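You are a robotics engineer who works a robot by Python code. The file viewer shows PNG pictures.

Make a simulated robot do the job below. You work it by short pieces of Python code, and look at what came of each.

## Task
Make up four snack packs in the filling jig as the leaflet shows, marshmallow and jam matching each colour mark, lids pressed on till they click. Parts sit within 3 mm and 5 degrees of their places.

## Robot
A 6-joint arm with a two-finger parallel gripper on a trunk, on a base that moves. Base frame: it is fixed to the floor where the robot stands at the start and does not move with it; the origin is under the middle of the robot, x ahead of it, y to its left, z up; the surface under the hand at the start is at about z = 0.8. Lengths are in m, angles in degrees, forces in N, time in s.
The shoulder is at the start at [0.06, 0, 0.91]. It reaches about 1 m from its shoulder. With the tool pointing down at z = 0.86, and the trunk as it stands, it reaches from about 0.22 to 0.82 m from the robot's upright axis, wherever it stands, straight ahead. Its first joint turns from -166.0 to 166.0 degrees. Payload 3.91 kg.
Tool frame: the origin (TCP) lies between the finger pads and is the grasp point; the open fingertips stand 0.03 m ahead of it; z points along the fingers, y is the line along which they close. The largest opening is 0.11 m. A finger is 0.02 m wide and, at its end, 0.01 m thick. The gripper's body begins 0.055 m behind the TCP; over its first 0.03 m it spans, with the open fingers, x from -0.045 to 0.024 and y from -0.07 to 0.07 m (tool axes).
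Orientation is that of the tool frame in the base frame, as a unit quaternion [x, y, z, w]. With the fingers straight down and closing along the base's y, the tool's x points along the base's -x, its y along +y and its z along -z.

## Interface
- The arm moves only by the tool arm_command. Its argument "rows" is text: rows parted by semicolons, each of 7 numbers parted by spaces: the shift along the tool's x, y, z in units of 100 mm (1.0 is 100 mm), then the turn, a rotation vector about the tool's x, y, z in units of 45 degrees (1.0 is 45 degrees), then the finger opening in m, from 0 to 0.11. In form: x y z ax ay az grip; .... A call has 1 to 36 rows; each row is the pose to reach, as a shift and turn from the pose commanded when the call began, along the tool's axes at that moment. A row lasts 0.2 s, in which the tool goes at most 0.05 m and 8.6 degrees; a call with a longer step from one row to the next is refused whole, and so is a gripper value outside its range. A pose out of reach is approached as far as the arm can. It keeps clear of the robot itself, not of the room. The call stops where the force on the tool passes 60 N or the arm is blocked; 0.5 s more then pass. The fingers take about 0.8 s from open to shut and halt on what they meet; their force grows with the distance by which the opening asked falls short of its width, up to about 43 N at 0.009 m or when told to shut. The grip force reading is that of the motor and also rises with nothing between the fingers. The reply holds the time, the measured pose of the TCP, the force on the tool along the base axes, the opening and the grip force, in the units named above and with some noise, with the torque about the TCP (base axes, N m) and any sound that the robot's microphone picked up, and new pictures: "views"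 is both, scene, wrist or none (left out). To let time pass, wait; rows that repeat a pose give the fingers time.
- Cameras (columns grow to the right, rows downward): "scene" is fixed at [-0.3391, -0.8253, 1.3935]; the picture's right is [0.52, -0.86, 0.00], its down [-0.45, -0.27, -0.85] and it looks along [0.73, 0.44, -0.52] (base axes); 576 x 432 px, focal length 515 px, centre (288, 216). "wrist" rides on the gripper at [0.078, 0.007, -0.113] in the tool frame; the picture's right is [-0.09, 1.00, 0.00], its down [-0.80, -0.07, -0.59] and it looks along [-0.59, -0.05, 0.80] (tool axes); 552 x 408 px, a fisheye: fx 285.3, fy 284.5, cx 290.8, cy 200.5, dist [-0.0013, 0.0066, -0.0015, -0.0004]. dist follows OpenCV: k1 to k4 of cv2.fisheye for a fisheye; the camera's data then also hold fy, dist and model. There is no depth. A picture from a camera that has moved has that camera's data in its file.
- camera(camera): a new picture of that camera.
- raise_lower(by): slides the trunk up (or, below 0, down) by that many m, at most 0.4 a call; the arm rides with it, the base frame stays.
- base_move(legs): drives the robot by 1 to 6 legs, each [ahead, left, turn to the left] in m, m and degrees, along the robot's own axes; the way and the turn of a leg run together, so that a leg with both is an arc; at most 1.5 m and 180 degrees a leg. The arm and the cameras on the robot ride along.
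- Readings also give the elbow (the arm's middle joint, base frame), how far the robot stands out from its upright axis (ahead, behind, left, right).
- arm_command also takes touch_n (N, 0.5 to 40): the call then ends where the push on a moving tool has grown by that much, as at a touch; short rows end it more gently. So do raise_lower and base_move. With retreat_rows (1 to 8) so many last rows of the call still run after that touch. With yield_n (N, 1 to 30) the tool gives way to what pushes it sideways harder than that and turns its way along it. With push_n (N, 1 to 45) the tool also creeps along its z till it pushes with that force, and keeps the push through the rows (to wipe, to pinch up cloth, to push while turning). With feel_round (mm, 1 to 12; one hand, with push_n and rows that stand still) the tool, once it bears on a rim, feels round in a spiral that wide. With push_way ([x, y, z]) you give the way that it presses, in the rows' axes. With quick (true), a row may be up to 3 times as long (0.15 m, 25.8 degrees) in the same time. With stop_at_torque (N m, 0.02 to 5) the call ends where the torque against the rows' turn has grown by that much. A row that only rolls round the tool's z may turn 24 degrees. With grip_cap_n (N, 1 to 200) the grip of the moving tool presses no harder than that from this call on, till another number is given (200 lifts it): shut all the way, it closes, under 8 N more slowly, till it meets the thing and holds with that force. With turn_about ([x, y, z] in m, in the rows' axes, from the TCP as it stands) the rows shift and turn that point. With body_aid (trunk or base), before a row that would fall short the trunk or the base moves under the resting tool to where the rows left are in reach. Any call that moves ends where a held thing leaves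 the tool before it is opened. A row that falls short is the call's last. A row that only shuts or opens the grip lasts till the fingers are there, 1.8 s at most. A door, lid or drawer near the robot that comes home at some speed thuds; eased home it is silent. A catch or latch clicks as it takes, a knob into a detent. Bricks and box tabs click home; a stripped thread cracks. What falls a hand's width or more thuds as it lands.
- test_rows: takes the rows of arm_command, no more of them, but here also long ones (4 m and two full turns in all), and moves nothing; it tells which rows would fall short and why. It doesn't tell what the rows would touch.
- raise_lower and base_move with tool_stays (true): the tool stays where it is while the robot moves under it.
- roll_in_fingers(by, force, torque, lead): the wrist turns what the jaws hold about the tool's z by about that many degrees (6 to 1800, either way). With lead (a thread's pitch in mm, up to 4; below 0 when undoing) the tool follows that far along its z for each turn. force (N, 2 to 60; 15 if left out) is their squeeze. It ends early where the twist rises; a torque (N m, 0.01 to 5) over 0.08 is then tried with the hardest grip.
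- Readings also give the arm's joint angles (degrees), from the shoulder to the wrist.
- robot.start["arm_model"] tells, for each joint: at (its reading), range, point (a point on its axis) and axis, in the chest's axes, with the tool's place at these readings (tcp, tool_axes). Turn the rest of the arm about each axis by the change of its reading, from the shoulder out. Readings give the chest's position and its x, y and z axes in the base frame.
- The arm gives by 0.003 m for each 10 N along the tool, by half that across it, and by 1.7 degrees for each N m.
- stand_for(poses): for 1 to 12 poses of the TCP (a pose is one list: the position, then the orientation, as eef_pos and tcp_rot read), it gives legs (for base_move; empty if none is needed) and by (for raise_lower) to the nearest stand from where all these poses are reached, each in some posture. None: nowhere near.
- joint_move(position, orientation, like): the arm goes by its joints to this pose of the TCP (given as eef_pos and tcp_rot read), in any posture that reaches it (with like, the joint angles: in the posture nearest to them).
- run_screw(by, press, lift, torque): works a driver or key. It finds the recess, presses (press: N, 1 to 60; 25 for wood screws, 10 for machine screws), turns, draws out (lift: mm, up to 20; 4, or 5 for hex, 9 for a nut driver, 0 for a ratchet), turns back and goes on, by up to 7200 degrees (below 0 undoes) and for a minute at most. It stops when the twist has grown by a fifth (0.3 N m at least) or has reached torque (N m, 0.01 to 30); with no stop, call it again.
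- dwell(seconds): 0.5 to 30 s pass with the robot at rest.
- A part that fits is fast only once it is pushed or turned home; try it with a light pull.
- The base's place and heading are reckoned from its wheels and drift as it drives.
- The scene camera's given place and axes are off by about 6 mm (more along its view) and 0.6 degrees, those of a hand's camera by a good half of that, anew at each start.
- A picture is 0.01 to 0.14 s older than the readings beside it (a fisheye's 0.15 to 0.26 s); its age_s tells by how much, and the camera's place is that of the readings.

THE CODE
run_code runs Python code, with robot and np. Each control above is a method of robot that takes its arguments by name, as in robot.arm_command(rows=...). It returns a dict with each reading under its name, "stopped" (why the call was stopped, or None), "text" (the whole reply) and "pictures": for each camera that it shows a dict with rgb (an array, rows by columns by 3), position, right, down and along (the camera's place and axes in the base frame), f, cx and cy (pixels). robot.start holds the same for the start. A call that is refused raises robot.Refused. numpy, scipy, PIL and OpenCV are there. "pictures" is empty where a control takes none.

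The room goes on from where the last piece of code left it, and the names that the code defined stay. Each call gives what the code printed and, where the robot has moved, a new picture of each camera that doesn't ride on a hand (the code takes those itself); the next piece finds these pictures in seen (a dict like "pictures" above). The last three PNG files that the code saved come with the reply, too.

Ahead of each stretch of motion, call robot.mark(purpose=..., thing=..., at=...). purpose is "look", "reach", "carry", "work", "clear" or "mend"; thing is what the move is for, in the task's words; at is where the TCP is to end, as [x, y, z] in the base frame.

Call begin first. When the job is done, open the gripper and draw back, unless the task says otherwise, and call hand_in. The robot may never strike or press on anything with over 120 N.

Request:
begin()

```text
The code runs in /workdir/runs/start0.
t: 0.0
eef_pos: [0.4848, -0.1863, 1.0159]
tcp_rot: [0.0, 1.0, 0.0, 0.0]
contact_force: [0.1, -0.7, -0.4]
wrist_torque: [0.02, 0.01, -0.06]
grip_width: 0.1098
grasp_force: 0.0
joint angles: [15.6, 21.4, 0.0, 77.8, 0.0, 80.9, -15.6]
elbow: [0.1638, -0.0284, 1.3286]
trunk travel left (down, up): [-0.325, 0.215]
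robot x, y, heading: [-0.0023, -0.0, -0.0]
stands out: [0.544, 0.28, 0.28, 0.28]
chest position: [0.0009, -0.0015, 0.9096]
chest axes: [[1.0, 0.0, -0.0008], [0.0, 1.0, 0.0005], [0.0008, -0.0005, 1.0]]
at 0 s; pictures: scene
```

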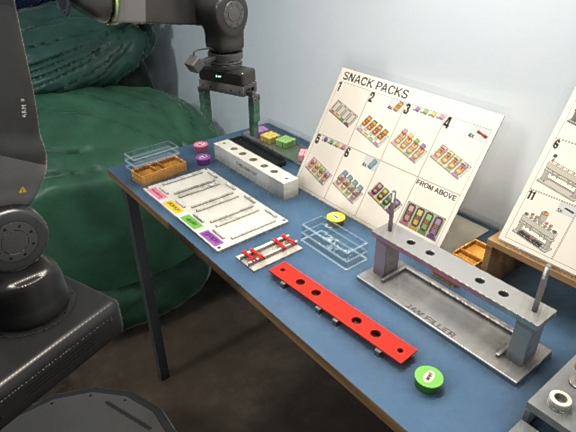

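```python
import numpy as np, cv2, os, json
from PIL import Image
print(robot.start.keys())
for k,v in robot.start.items():
    if k not in ('pictures',): print(k, v)
r=robot.camera(camera='wrist')
print(r['text'])
p=r['pictures']['wrist']
print({k:v for k,v in p.items() if k!='rgb'})
Image.fromarray(p['rgb']).resize((1104,816),Image.LANCZOS).save('w0.png')
s=robot.camera(camera='scene')['pictures']['scene']
print({k:v for k,v in s.items() if k!='rgb'})
Image.fromarray(s['rgb']).resize((1728,1296),Image.LANCZOS).save('s0.png')
```

```text
dict_keys(['stopped', 'text', 't', 'eef_pos', 'tcp_rot', 'contact_force', 'wrist_torque', 'grip_width', 'grasp_force', 'joint angles', 'elbow', 'trunk travel left (down, up)', 'robot x, y, heading', 'stands out', 'chest position', 'chest axes', 'pictures', 'arm_model'])
stopped None
text t: 0.0
eef_pos: [0.4848, -0.1863, 1.0159]
tcp_rot: [0.0, 1.0, 0.0, 0.0]
contact_force: [0.1, -0.7, -0.4]
wrist_torque: [0.02, 0.01, -0.06]
grip_width: 0.1098
grasp_force: 0.0
joint angles: [15.6, 21.4, 0.0, 77.8, 0.0, 80.9, -15.6]
elbow: [0.1638, -0.0284, 1.3286]
trunk travel left (down, up): [-0.325, 0.215]
robot x, y, heading: [-0.0023, -0.0, -0.0]
stands out: [0.544, 0.28, 0.28, 0.28]
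chest position: [0.0009, -0.0015, 0.9096]
chest axes: [[1.0, 0.0, -0.0008], [0.0, 1.0, 0.0005], [0.0008, -0.0005, 1.0]]
t 0.0
eef_pos [0.4848, -0.1863, 1.0159]
tcp_rot [0.0, 1.0, 0.0, 0.0]
contact_force [0.1, -0.7, -0.4]
wrist_torque [0.02, 0.01, -0.06]
grip_width 0.1098
grasp_force 0.0
joint angles [15.6, 21.4, 0.0, 77.8, 0.0, 80.9, -15.6]
elbow [0.1638, -0.0284, 1.3286]
trunk travel left (down, up) [-0.325, 0.215]
robot x, y, heading [-0.0023, -0.0, -0.0]
stands out [0.544, 0.28, 0.28, 0.28]
chest position [0.0009, -0.0015, 0.9096]
chest axes [[1.0, 0.0, -0.0008], [0.0, 1.0, 0.0005], [0.0008, -0.0005, 1.0]]
arm_model {'at': [15.61, 21.39, 0.0, 77.75, -0.01, 80.86, -15.61], 'range': [[-164.0, 164.0], [-84.0, 118.0], [0.0, 0.0], [2.0, 152.0], [-164.0, 164.0], [-115.0, 115.0], [-172.0, 172.0]], 'point': [[0.0594, 0.0003, -0.1798], [0.0593, 0.0004, 0.0002], [0.1045, -0.0122, 0.1203], [0.1652, -0.0291, 0.4189], [0.2671, -0.0576, 0.3513], [0.4824, -0.1853, 0.3127], [0.4825, -0.1854, 0.2427]], 'axis': [[0.0008, -0.0005, -1.0], [0.2691, 0.9631, -0.0002], [0.0, 0.0, 0.0], [0.2691, 0.9631, -0.0002], [0.951, -0.2658, -0.158], [0.2691, 0.9631, -0.0004], [0.0008, -0.0007, -1.0]], 'slides': [False, False, False, False, False, False, False], 'tcp': [0.4826, -0.1855, 0.1077], 'tool_axes': [[-1.0, 0.0, -0.0008], [0.0, 1.0, -0.0007], [0.0008, -0.0007, -1.0]]}
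taken
{'position': array([ 0.4039, -0.1805,  1.1289]), 'right': array([0.088 , 0.9961, 0.0012]), 'down': array([ 0.8011, -0.0715,  0.5942]), 'along': array([ 0.5919, -0.0513, -0.8043]), 'f': 285.3, 'cx': 290.8, 'cy': 200.5, 'fy': 284.5, 'dist': array([-0.0013,  0.0066, -0.0015, -0.0004]), 'model': 'fisheye', 'age_s': 0.215}
{'position': array([-0.3391, -0.8253,  1.3935]), 'right': array([ 0.5185, -0.8551,  0.    ]), 'down': array([-0.4457, -0.2703, -0.8534]), 'along': array([ 0.7297,  0.4425, -0.5213]), 'f': 514.6, 'cx': 288.0, 'cy': 216.0, 'age_s': 0.018}
at 0 s; pictures: w0.png, s0.png
```

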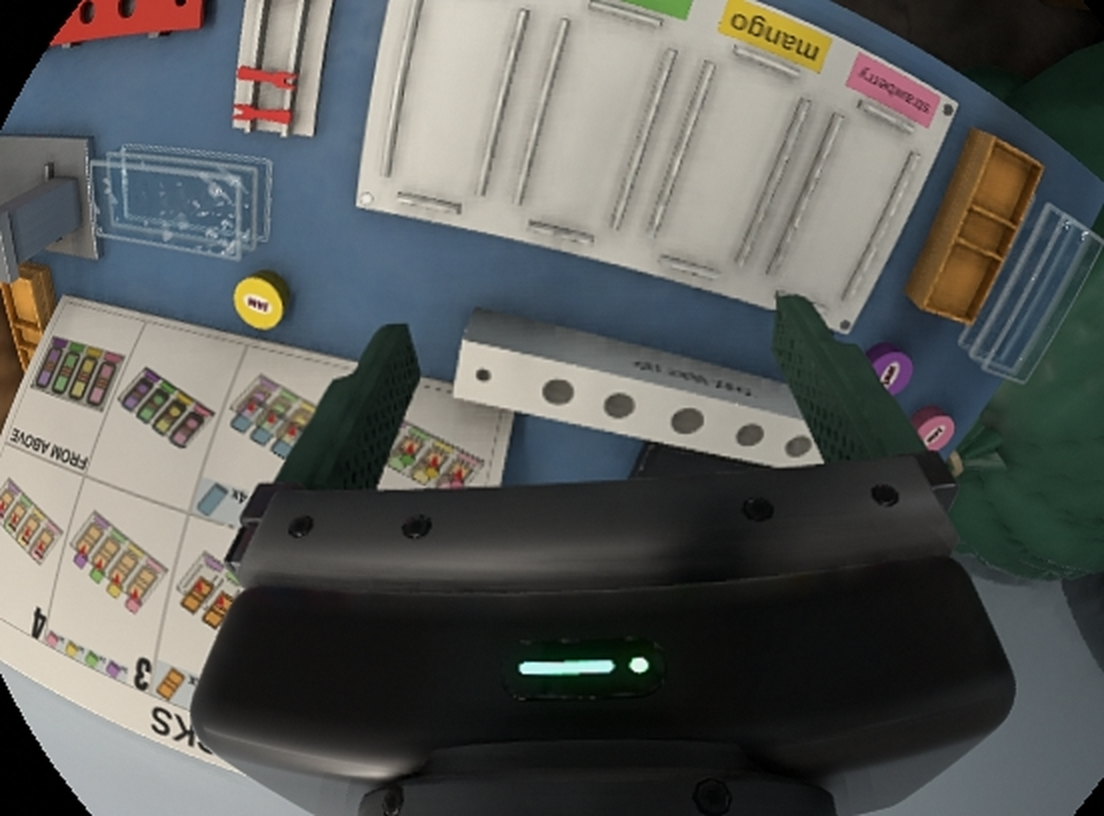

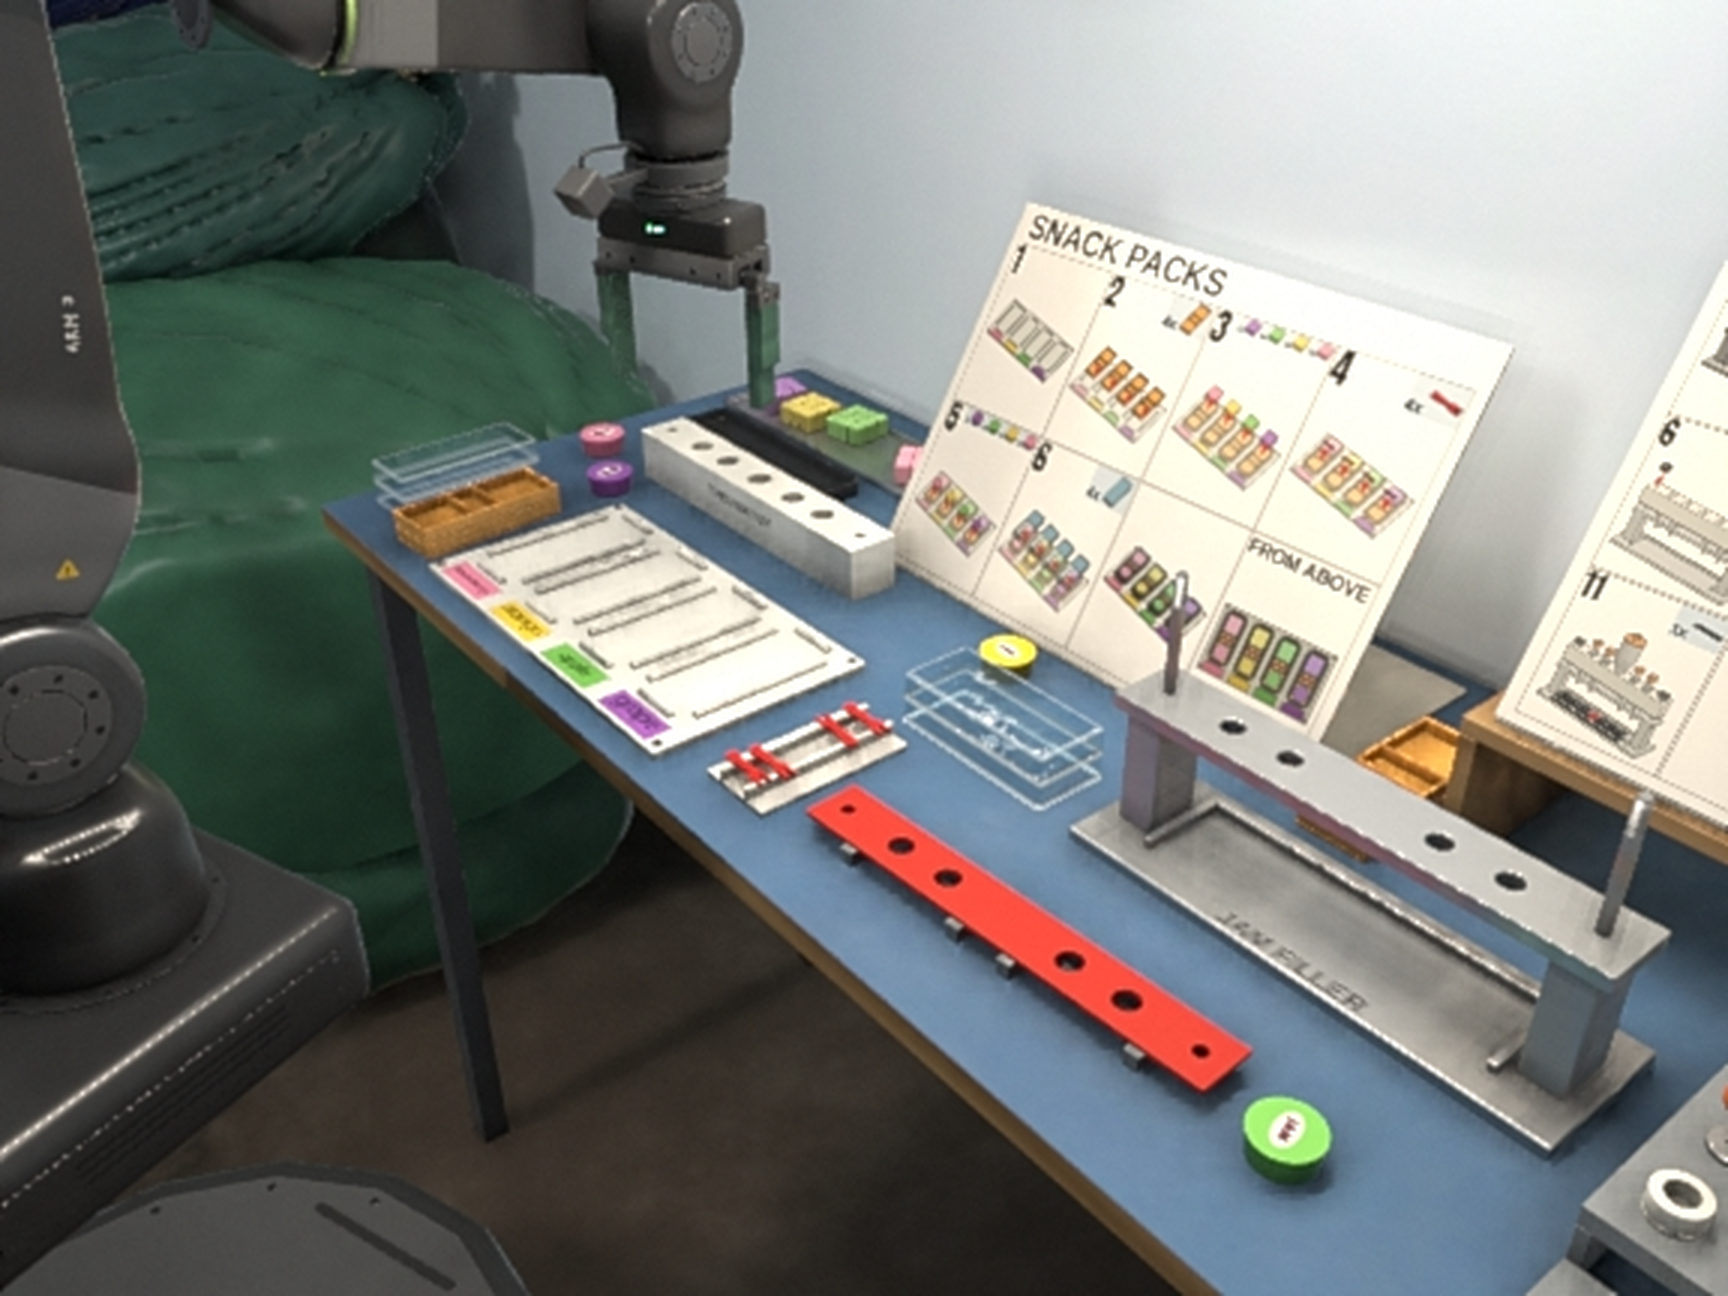

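```python
def grab(cam,n=1):
    ps=[robot.camera(camera=cam)['pictures'][cam] for _ in range(n)]
    p=dict(ps[-1]); p['rgb']=np.mean([q['rgb'].astype(np.float32) for q in ps],0)
    return p
def u8(a): return np.clip(a,0,255).astype(np.uint8)
def crop(p,box,s,name,rot=False):
    a=u8(p['rgb']); im=Image.fromarray(a).crop(box); im=im.resize((int(im.width*s),int(im.height*s)),Image.BICUBIC)
    if rot: im=im.rotate(180)
    im.save(name)
S0=grab('scene',8); W0=grab('wrist',8)
crop(S0,(290,60,510,260),6,'a.png')
crop(W0,(0,130,280,400),5,'b.png',True)
crop(S0,(100,110,330,260),6,'c.png')
print(robot.dwell.__doc__ if hasattr(robot,'dwell') else None)
```

```text
None
at 0 s; pictures: a.png, b.png, c.png
```

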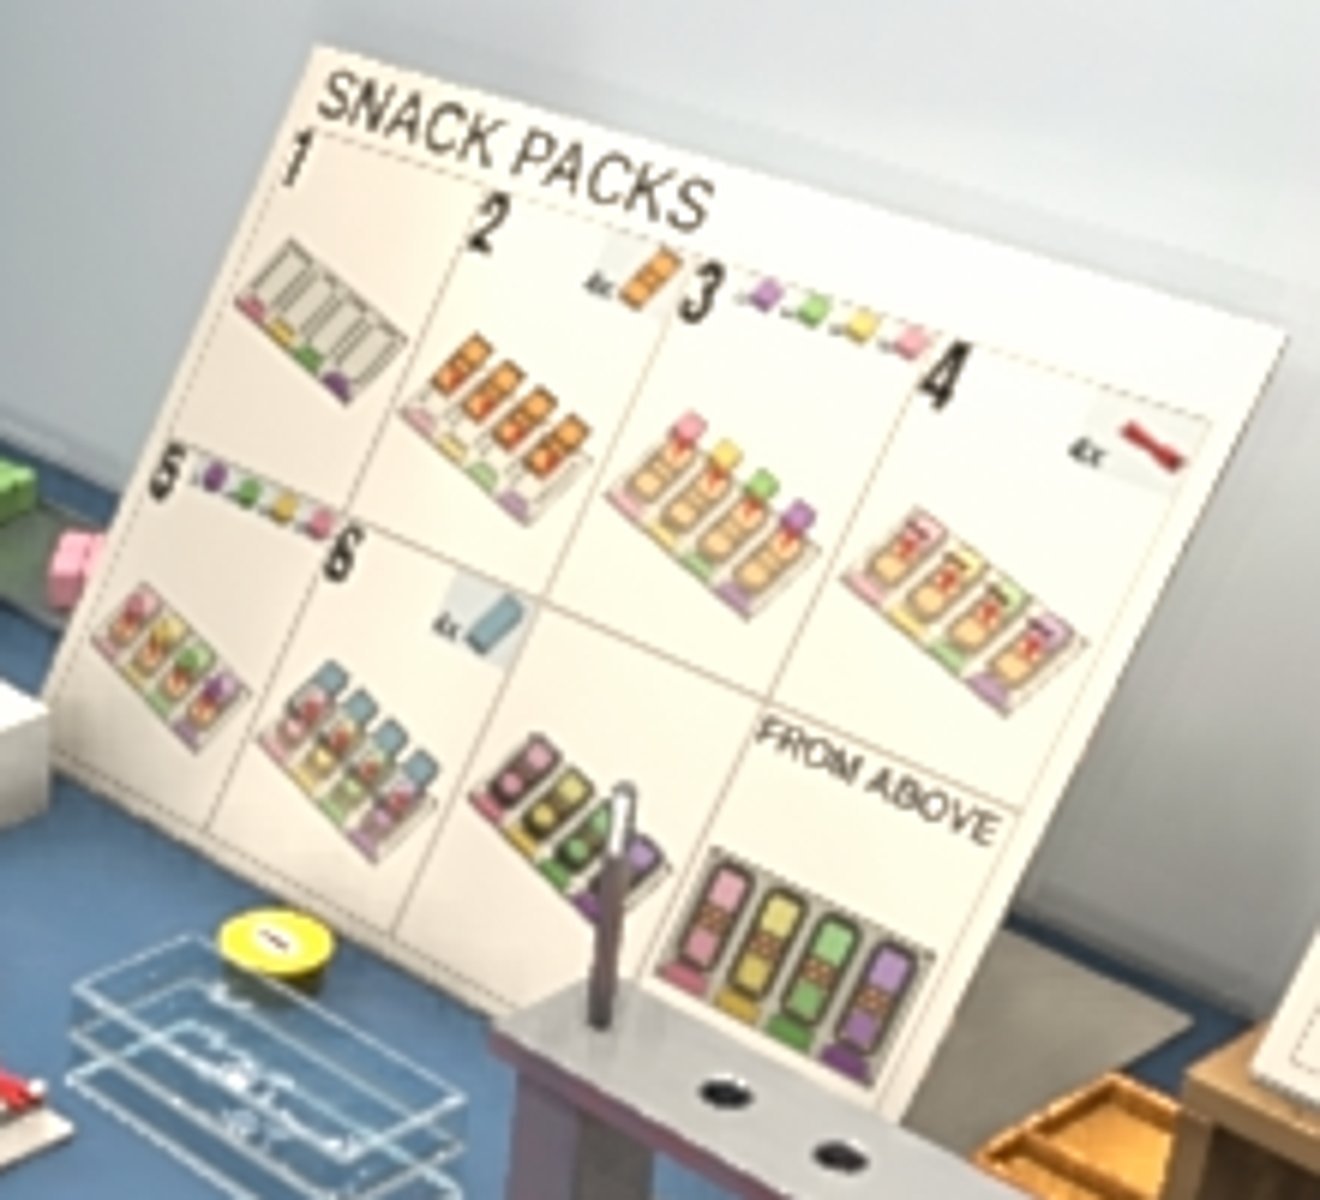

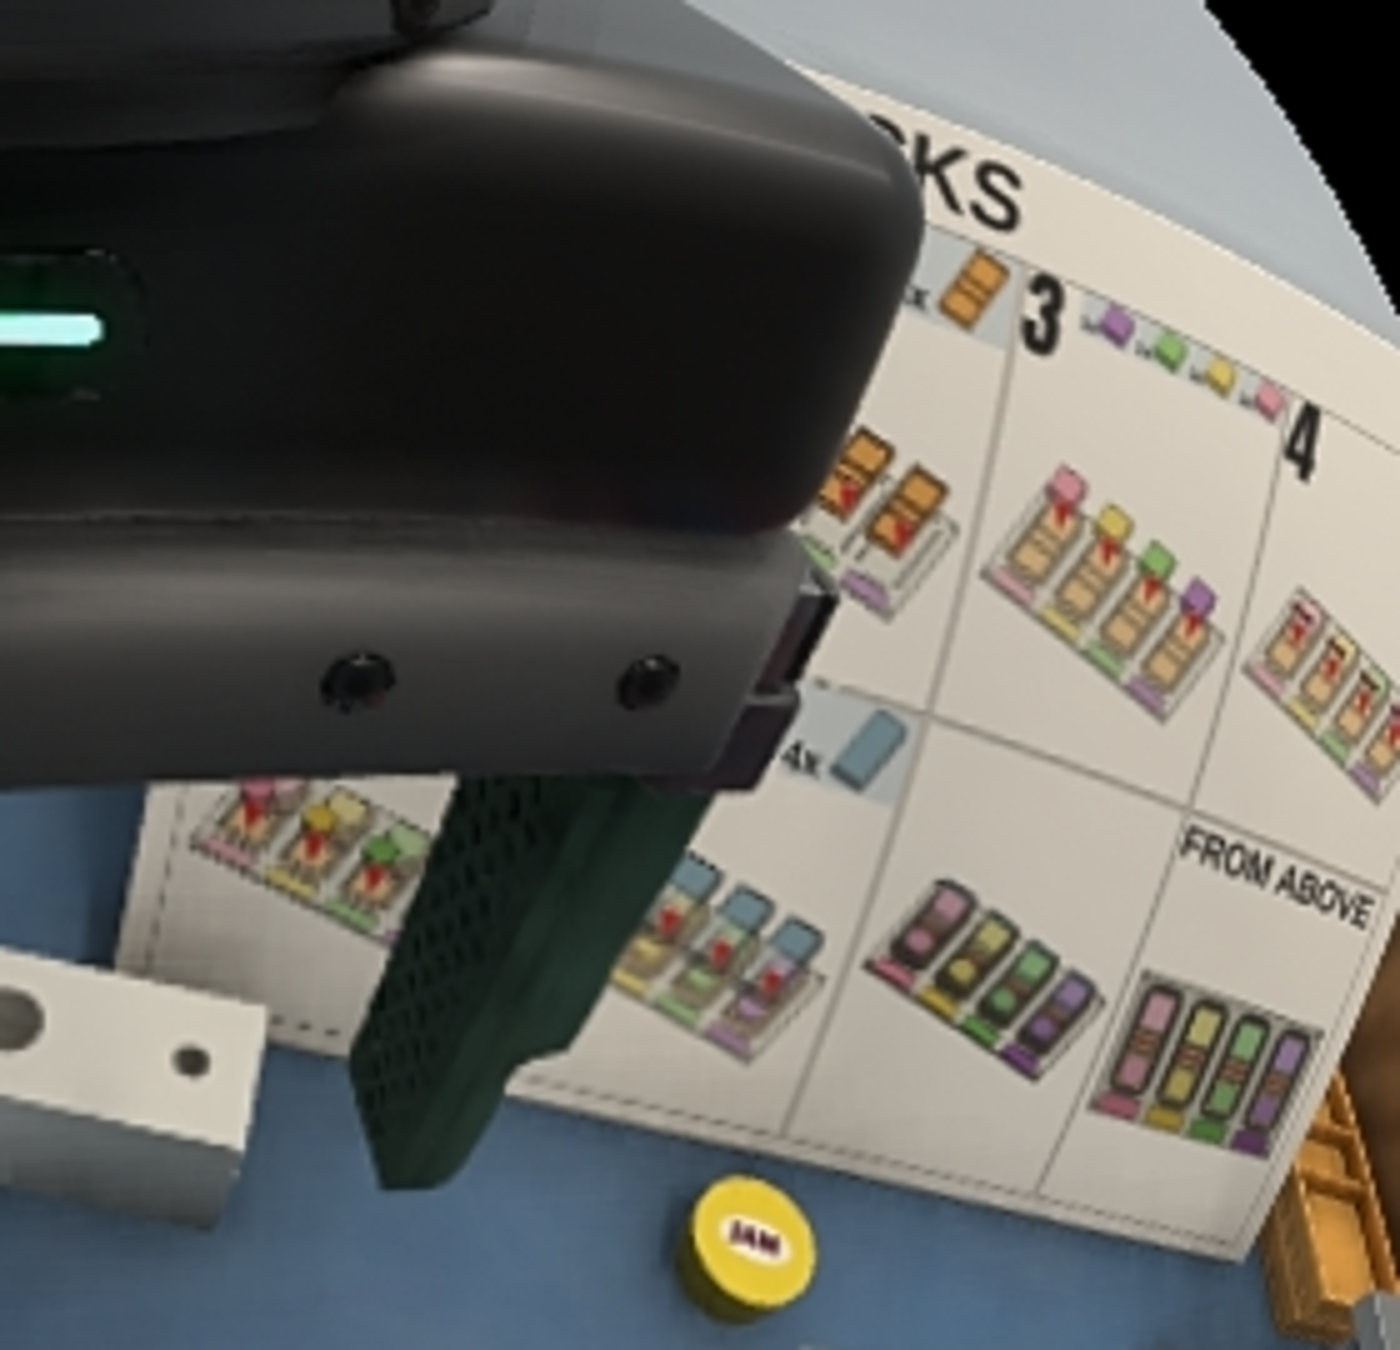

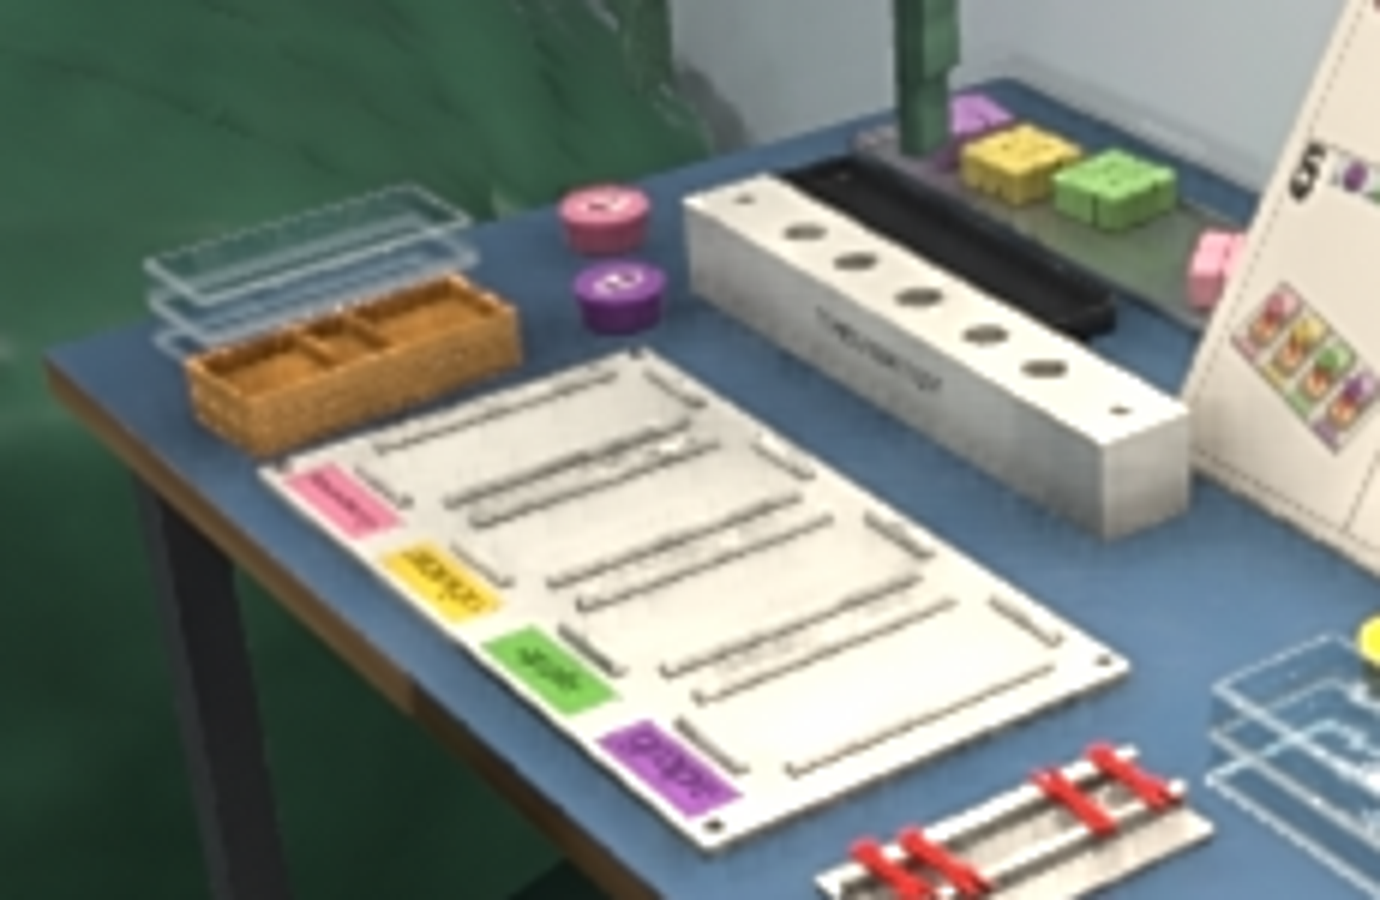

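```python
from scipy.spatial.transform import Rotation as Rot
def camR(p): return np.stack([p['right'],p['down'],p['along']],1)
def proj(p,P):
    P=np.asarray(P,float); c=(P-p['position'])@camR(p)
    if p.get('model')=='fisheye':
        r=np.hypot(c[...,0],c[...,1]); th=np.arctan2(r,c[...,2]); k=p['dist']
        td=th*(1+k[0]*th**2+k[1]*th**4+k[2]*th**6+k[3]*th**8); s=td/np.maximum(r,1e-9)
        return np.stack([p['cx']+p['f']*c[...,0]*s,p['cy']+p['fy']*c[...,1]*s],-1)
    return np.stack([p['cx']+p['f']*c[...,0]/c[...,2],p['cy']+p['f']*c[...,1]/c[...,2]],-1)
def ray(p,uv):
    uv=np.asarray(uv,float)
    if p.get('model')=='fisheye':
        x=(uv[...,0]-p['cx'])/p['f']; y=(uv[...,1]-p['cy'])/p['fy']; td=np.hypot(x,y); th=td.copy(); k=p['dist']
        for _ in range(10): th=td/(1+k[0]*th**2+k[1]*th**4+k[2]*th**6+k[3]*th**8)
        s=np.sin(th)/np.maximum(td,1e-9); d=np.stack([x*s,y*s,np.cos(th)],-1)
    else:
        d=np.stack([(uv[...,0]-p['cx'])/p['f'],(uv[...,1]-p['cy'])/p['f'],np.ones(uv.shape[:-1])],-1); d/=np.linalg.norm(d,axis=-1,keepdims=True)
    return d@camR(p).T
def onz(p,uv,z):
    d=ray(p,uv); t=(z-p['position'][2])/d[...,2]; return p['position']+d*t[...,None]
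def tri(obs):
    A=np.zeros((3,3)); b=np.zeros(3)
    for p,uv in obs:
        d=ray(p,uv); M=np.eye(3)-np.outer(d,d); A+=M; b+=M@p['position']
    X=np.linalg.solve(A,b); return X,[np.round(proj(p,X)-uv,1) for p,uv in obs]
def ortho(p,xr,yr,z,res=0.0005,name=None,grid=0.05):
    # picture: up = +x, left = +y
    xs=np.arange(xr[1],xr[0],-res); ys=np.arange(yr[1],yr[0],-res)
    X,Y=np.meshgrid(xs,ys,indexing='ij'); P=np.stack([X,Y,np.full_like(X,z)],-1)
    uv=proj(p,P).astype(np.float32)
    im=cv2.remap(u8(p['rgb']),uv[...,0],uv[...,1],cv2.INTER_CUBIC).copy()
    if grid:
        for x in np.arange(np.ceil(xr[0]/grid)*grid,xr[1],grid):
            i=int(round((xr[1]-x)/res)); cv2.line(im,(0,i),(12,i),(255,255,0),1); cv2.putText(im,'%.3f'%x,(14,i+4),0,0.45,(255,255,0),1)
            for y in np.arange(np.ceil(yr[0]/grid)*grid,yr[1],grid):
                j=int(round((yr[1]-y)/res)); cv2.drawMarker(im,(j,i),(0,255,255),cv2.MARKER_CROSS,7,1)
        for y in np.arange(np.ceil(yr[0]/grid)*grid,yr[1],grid):
            j=int(round((yr[1]-y)/res)); cv2.putText(im,'%.3f'%y,(j-20,12),0,0.45,(255,255,0),1)
    if name: Image.fromarray(im).save(name)
    return im
# jig corners/screws
for nm,a,b in [('far right screw',(100+1104/6,110+660/6),(367/2,198/2)),('far left screw',(100+637/6,110+353/6),(845/2,325/2)),('near left screw',(100+285/6,110+465/6),(948/2,109/2)),
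   ('block hole',(100+1120/6,110+410/6),(484/2,375/2)),('yellow jam',(290+276/6,60+940/6),(259/2,303/2))]:
    print(nm,tri([(S0,np.array(a)-.5),(W0,np.array(b)-.5)]))
ortho(S0,(0.2,0.95),(-1.0,0.25),0.8,0.0008,'a.png'); ortho(W0,(0.2,0.95),(-0.8,0.25),0.8,0.0008,'b.png');
```

```text
far right screw (array([ 0.47905596, -0.31894023,  0.79753707]), [array([ 0.5, -0.3]), array([ 0.6, -0.9])])
far left screw (array([ 0.5977032 , -0.00621955,  0.79253989]), [array([ 1.1, -0.1]), array([ 1.5, -1.2])])
near left screw (array([0.43912431, 0.05255057, 0.7923537 ]), [array([0.3, 0.2]), array([ 0.6, -0.2])])
block hole (array([ 0.59172297, -0.25747862,  0.83508997]), [array([ 0.6, -0.5]), array([ 0.7, -1.4])])
yellow jam (array([ 0.53495801, -0.41683354,  0.80741715]), [array([ 0.1, -0.1]), array([ 0.1, -0.2])])
at 0 s; pictures: a.png, b.png
```

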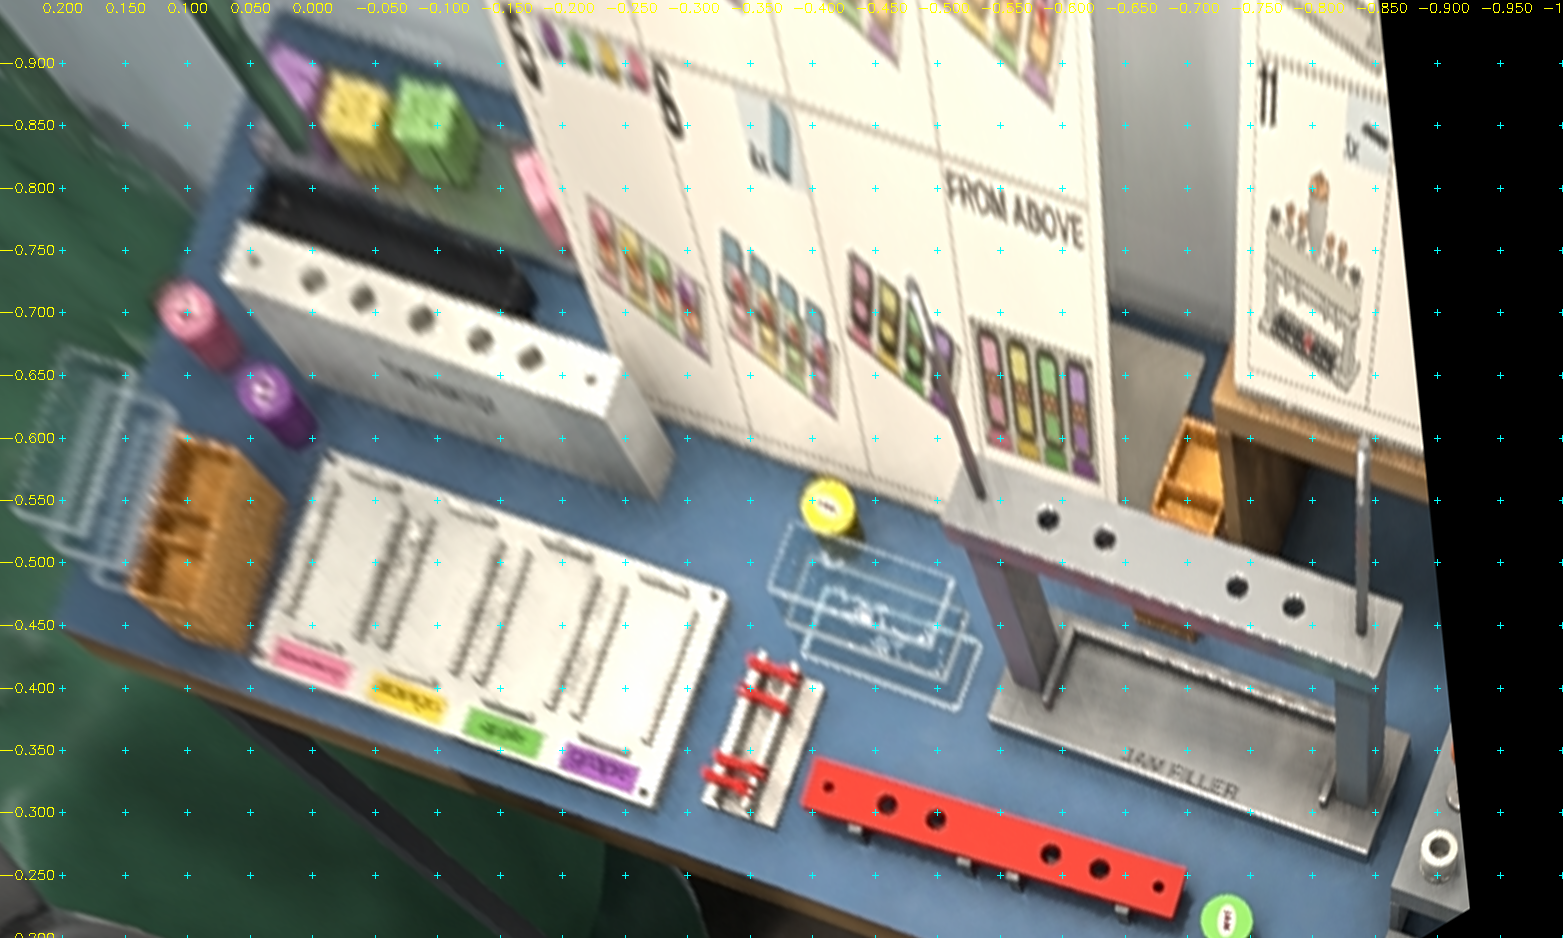

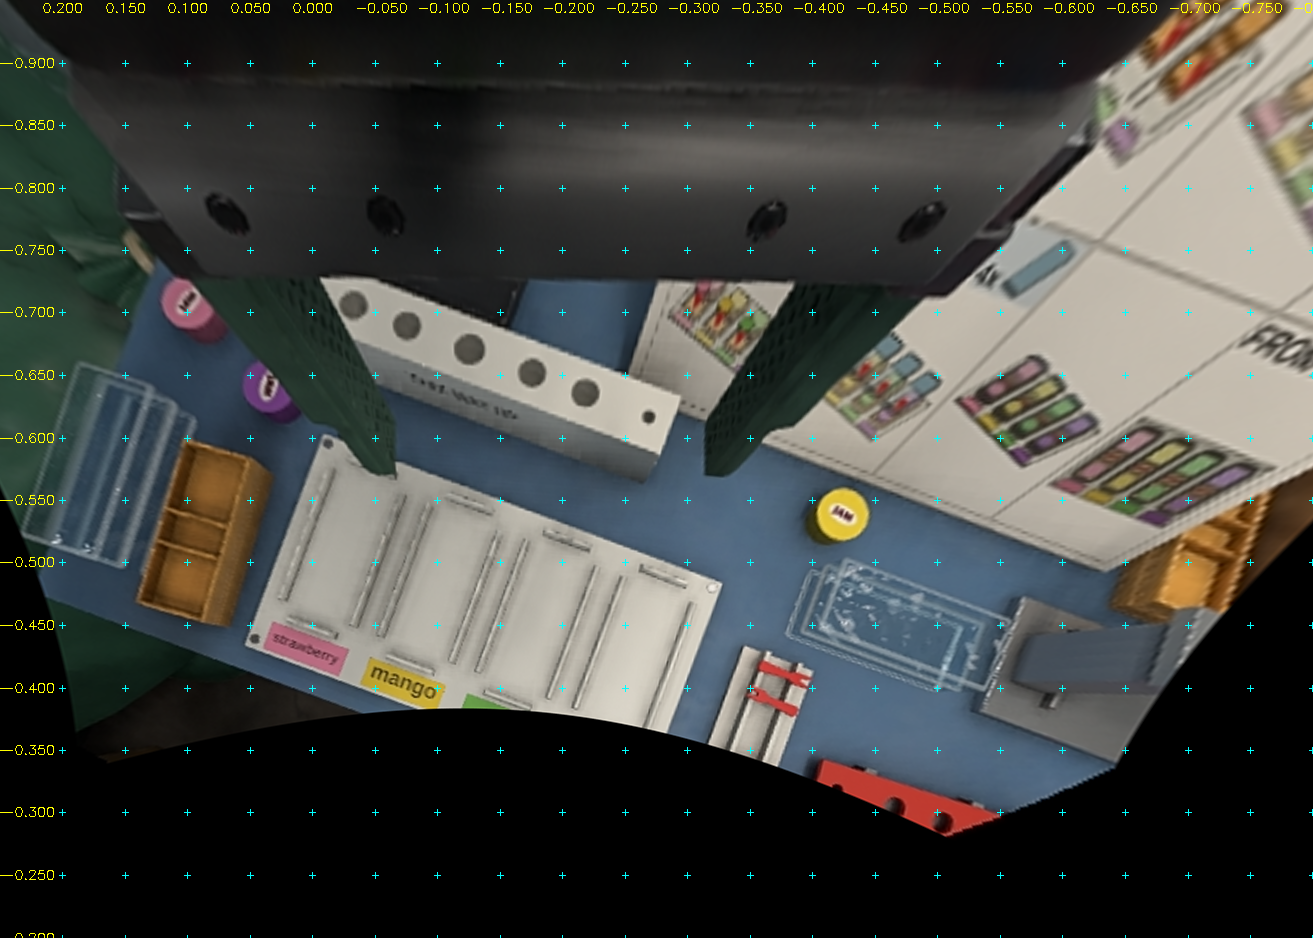

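```python
crop(S0,(350,180,576,400),6,'a.png')
crop(W0,(420,40,552,240),7,'b.png',True)
crop(W0,(0,0,190,200),7,'c.png',True)
```

```text
at 0 s; pictures: a.png, b.png, c.png
```

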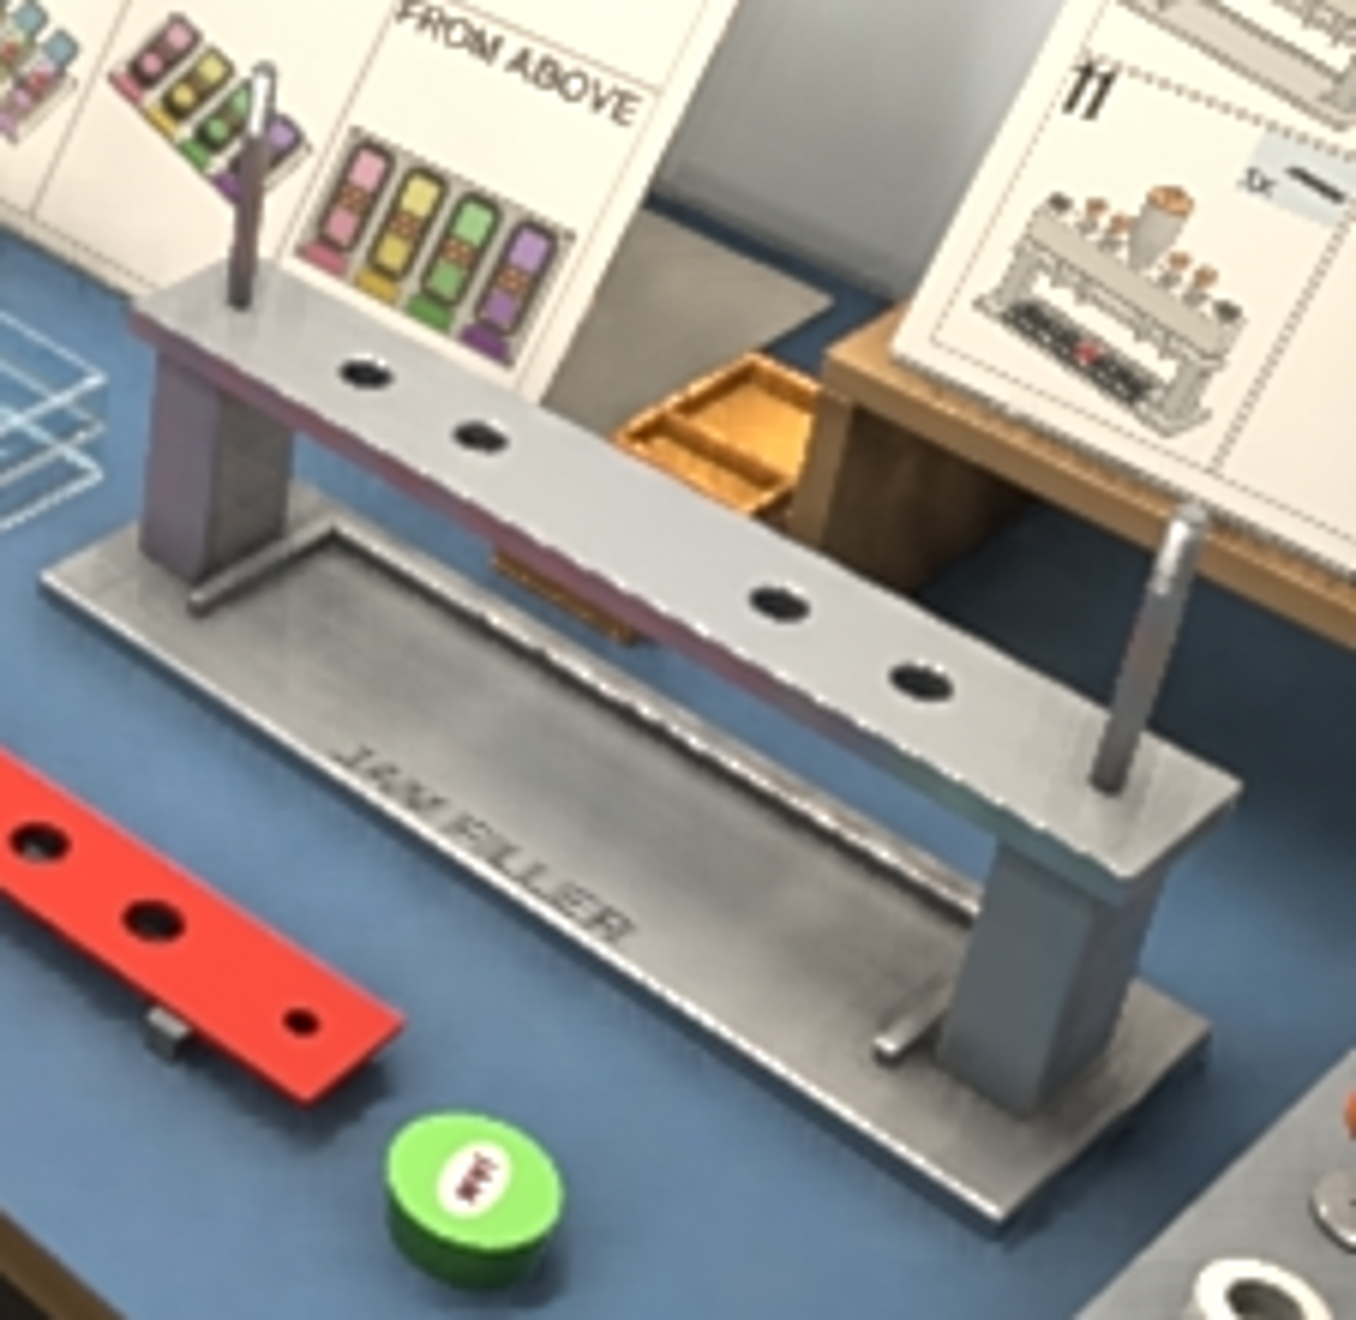

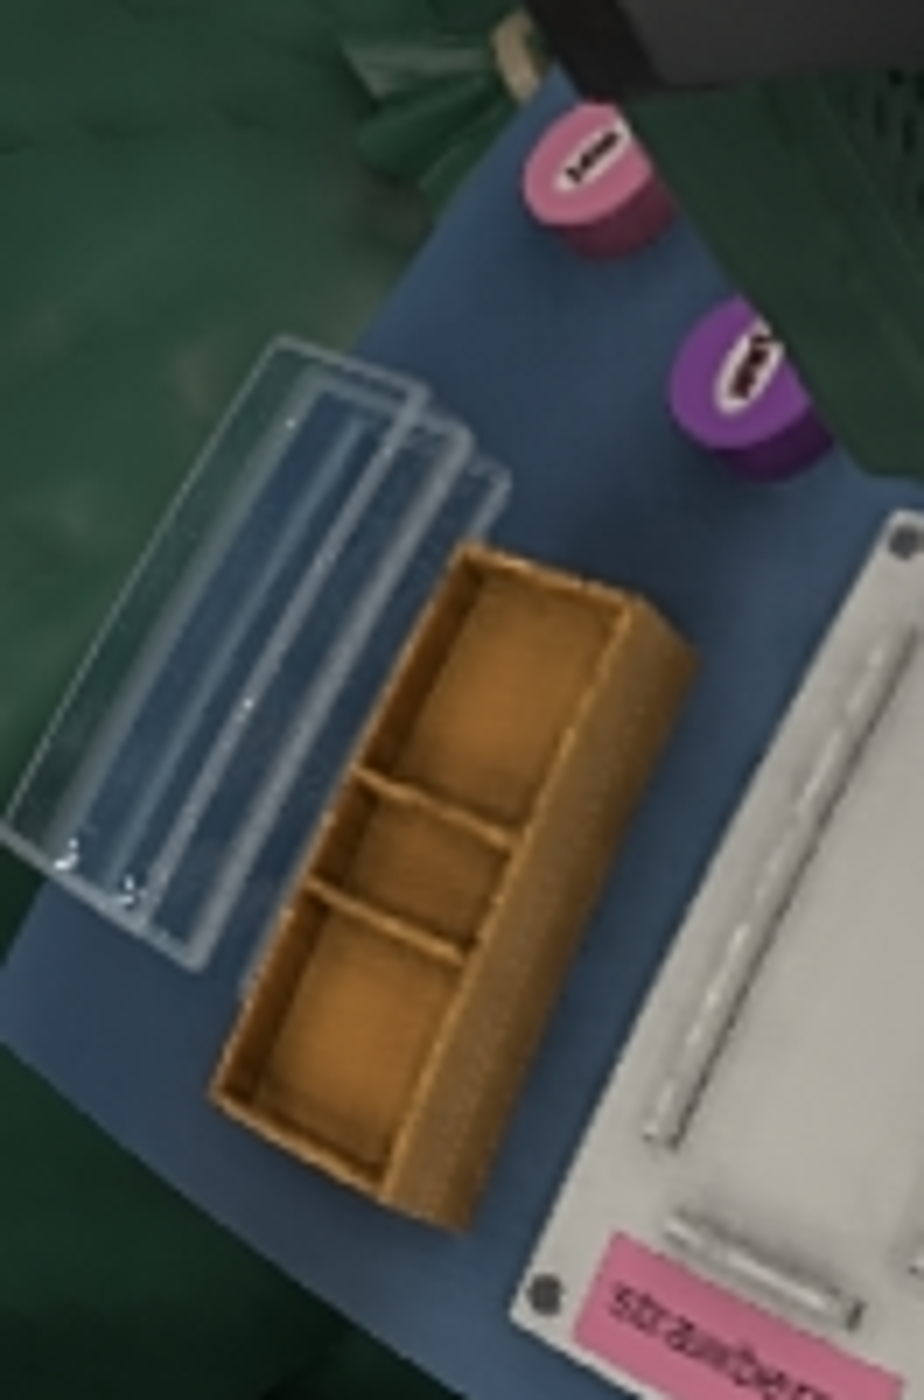

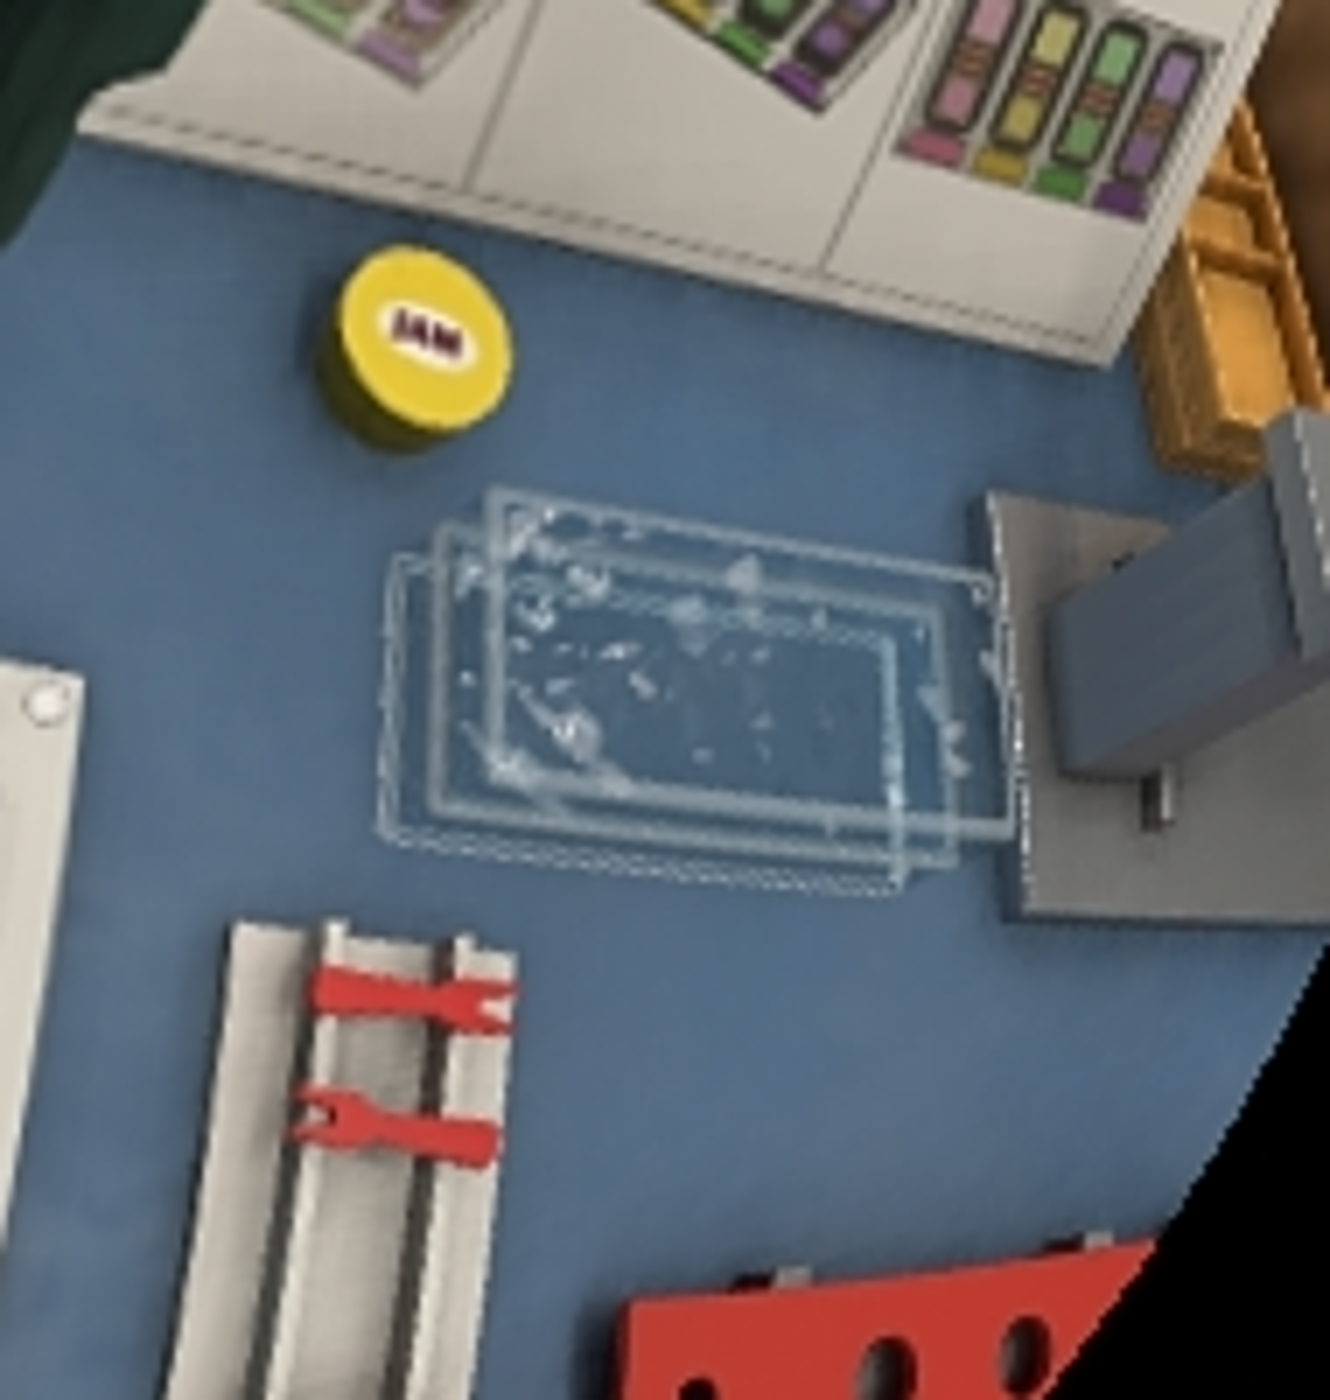

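```python
np.set_printoptions(precision=4,suppress=True)
def sc(x,y,ox=100,oy=110,s=6): return np.array([ox+x/s-.5,oy+y/s-.5])
def wr(x,y,box,s): return np.array([box[2]-x/s-.5,box[3]-y/s-.5])
B1=(420,40,552,240); B2=(0,0,190,200)
pts={
'trayL top near-left':(sc(187,360),wr(210,1097,B1,7)),
'trayL top near-right':(sc(245,410),wr(385,1195,B1,7)),
'trayL top far-right':(sc(518,312),wr(637,595,B1,7)),
'trayL top far-left':(sc(457,272),wr(462,540,B1,7)),
'trayL bot near-right':(sc(254,462),wr(462,1235,B1,7)),
'trayL bot far-right':(sc(522,362),wr(700,660,B1,7)),
'lidL top far-left':(sc(412,186),wr(278,338,B1,7)),
'lidL top far-right':(sc(470,220),wr(428,385,B1,7)),
'lidL top near-right':(sc(200,303),wr(140,925,B1,7)),
'lidL top near-left':(sc(145,263),wr(0,828,B1,7)),
'lidL mid far-right':(sc(476,258),wr(470,435,B1,7)),
'pink jam':(sc(603,205),wr(592,160,B1,7)),
'purple jam':(sc(620,280),wr(748,372,B1,7)),
'lidM top far-left':(np.array([968,647])/3-.5,wr(492,490,B2,7)),
'lidM top near-left':(np.array([906,674])/3-.5,wr(490,775,B2,7)),
'lidM top near-right':(np.array([1041,758])/3-.5,wr(1015,835,B2,7)),
'lidM top far-right':(np.array([1102,729])/3-.5,wr(995,578,B2,7)),
'lidM bot near-left':(np.array([904,719])/3-.5,wr(380,838,B2,7)),
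'lidM bot near-right':(np.array([1038,808])/3-.5,wr(903,890,B2,7)),
'filler base near-left':(sc(40,578,350,180),wr(1022,912,B2,7)),
}
for k,(a,b) in pts.items(): print(k,*tri([(S0,a),(W0,b)]))
for k,uv,z in [('trayR far-left top',sc(750,355,350,180),0.823),('trayR div-left',sc(655,415,350,180),0.823),('trayR near-left bot',sc(497,568,350,180),0.789),('trayR near-right bot',sc(635,645,350,180),0.789),
 ('riser leg',sc(905,590,350,180),0.789),('filler near right',sc(997,1235,350,180),0.789),('filler far right',sc(1210,1045,350,180),0.789),('green jam',sc(474,1180,350,180),0.81),('leaflet br',wr(1112,367,B2,7),0.79)]:
    print(k,onz(W0 if k=='leaflet br' else S0,uv,z))
```

```text
trayL top near-left [0.4671 0.1344 0.8076] [array([0.2, 0.2]), array([ 0.4, -0. ])]
trayL top near-right [0.4536 0.0876 0.8019] [array([0.3, 0.2]), array([ 0.6, -0.1])]
trayL top far-right [0.5817 0.0486 0.8049] [array([0.5, 0.1]), array([ 0.8, -0.4])]
trayL top far-left [0.5951 0.097  0.8076] [array([0.1, 0.1]), array([ 0.2, -0.1])]
trayL bot near-right [0.451  0.0843 0.7794] [array([0.3, 0.2]), array([ 0.7, -0.1])]
trayL bot far-right [0.577  0.0441 0.7835] [array([0.8, 0.1]), array([ 1.2, -0.6])]
lidL top far-left [0.651  0.1744 0.8119] [array([0.1, 0.1]), array([ 0.2, -0. ])]
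lidL top far-right [0.6314 0.1177 0.8141] [array([0.9, 0.3]), array([ 1.4, -0.5])]
lidL top near-right [0.4997 0.1583 0.8153] [array([0.2, 0.2]), array([0.4, 0. ])]
lidL top near-left [0.5186 0.2137 0.8149] [array([-0.3, -0.2]), array([-0.4,  0. ])]
lidL mid far-right [0.6291 0.1151 0.7967] [array([0.7, 0.2]), array([ 1.2, -0.5])]
pink jam [0.7097 0.1052 0.7962] [array([ 0.9, -0. ]), array([ 1.2, -0.9])]
purple jam [0.6374 0.0358 0.8018] [array([ 0.7, -0. ]), array([ 1.1, -0.8])]
lidM top far-left [ 0.4945 -0.405   0.8275] [array([ 0.2, -0.2]), array([ 0.3, -0.5])]
lidM top near-left [ 0.443  -0.3852  0.827 ] [array([ 0.7, -0.4]), array([ 0.7, -1.3])]
lidM top near-right [ 0.3982 -0.5077  0.8277] [array([ 0., -0.]), array([ 0. , -0.1])]
lidM top far-right [ 0.449  -0.5273  0.8274] [array([ 0.2, -0.2]), array([ 0.2, -0.3])]
lidM bot near-left [ 0.4426 -0.3838  0.789 ] [array([ 0.4, -0.2]), array([ 0.4, -0.7])]
lidM bot near-right [ 0.3967 -0.509   0.79  ] [array([ 0.1, -0.1]), array([ 0.1, -0.3])]
filler base near-left [ 0.381  -0.5381  0.7951] [array([ 0., -0.]), array([ 0.1, -0.1])]
trayR far-left top [ 0.5775 -0.7021  0.823 ]
trayR div-left [ 0.5267 -0.6848  0.823 ]
trayR near-left bot [ 0.4679 -0.6569  0.789 ]
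trayR near-right bot [ 0.4525 -0.705   0.789 ]
riser leg [ 0.5234 -0.7699  0.789 ]
filler near right [ 0.2732 -0.844   0.789 ]
filler far right [ 0.367  -0.8794  0.789 ]
green jam [ 0.2041 -0.7327  0.81  ]
leaflet br [ 0.4953 -0.6493  0.79  ]
at 0 s; pictures: none, as the robot has not moved
```

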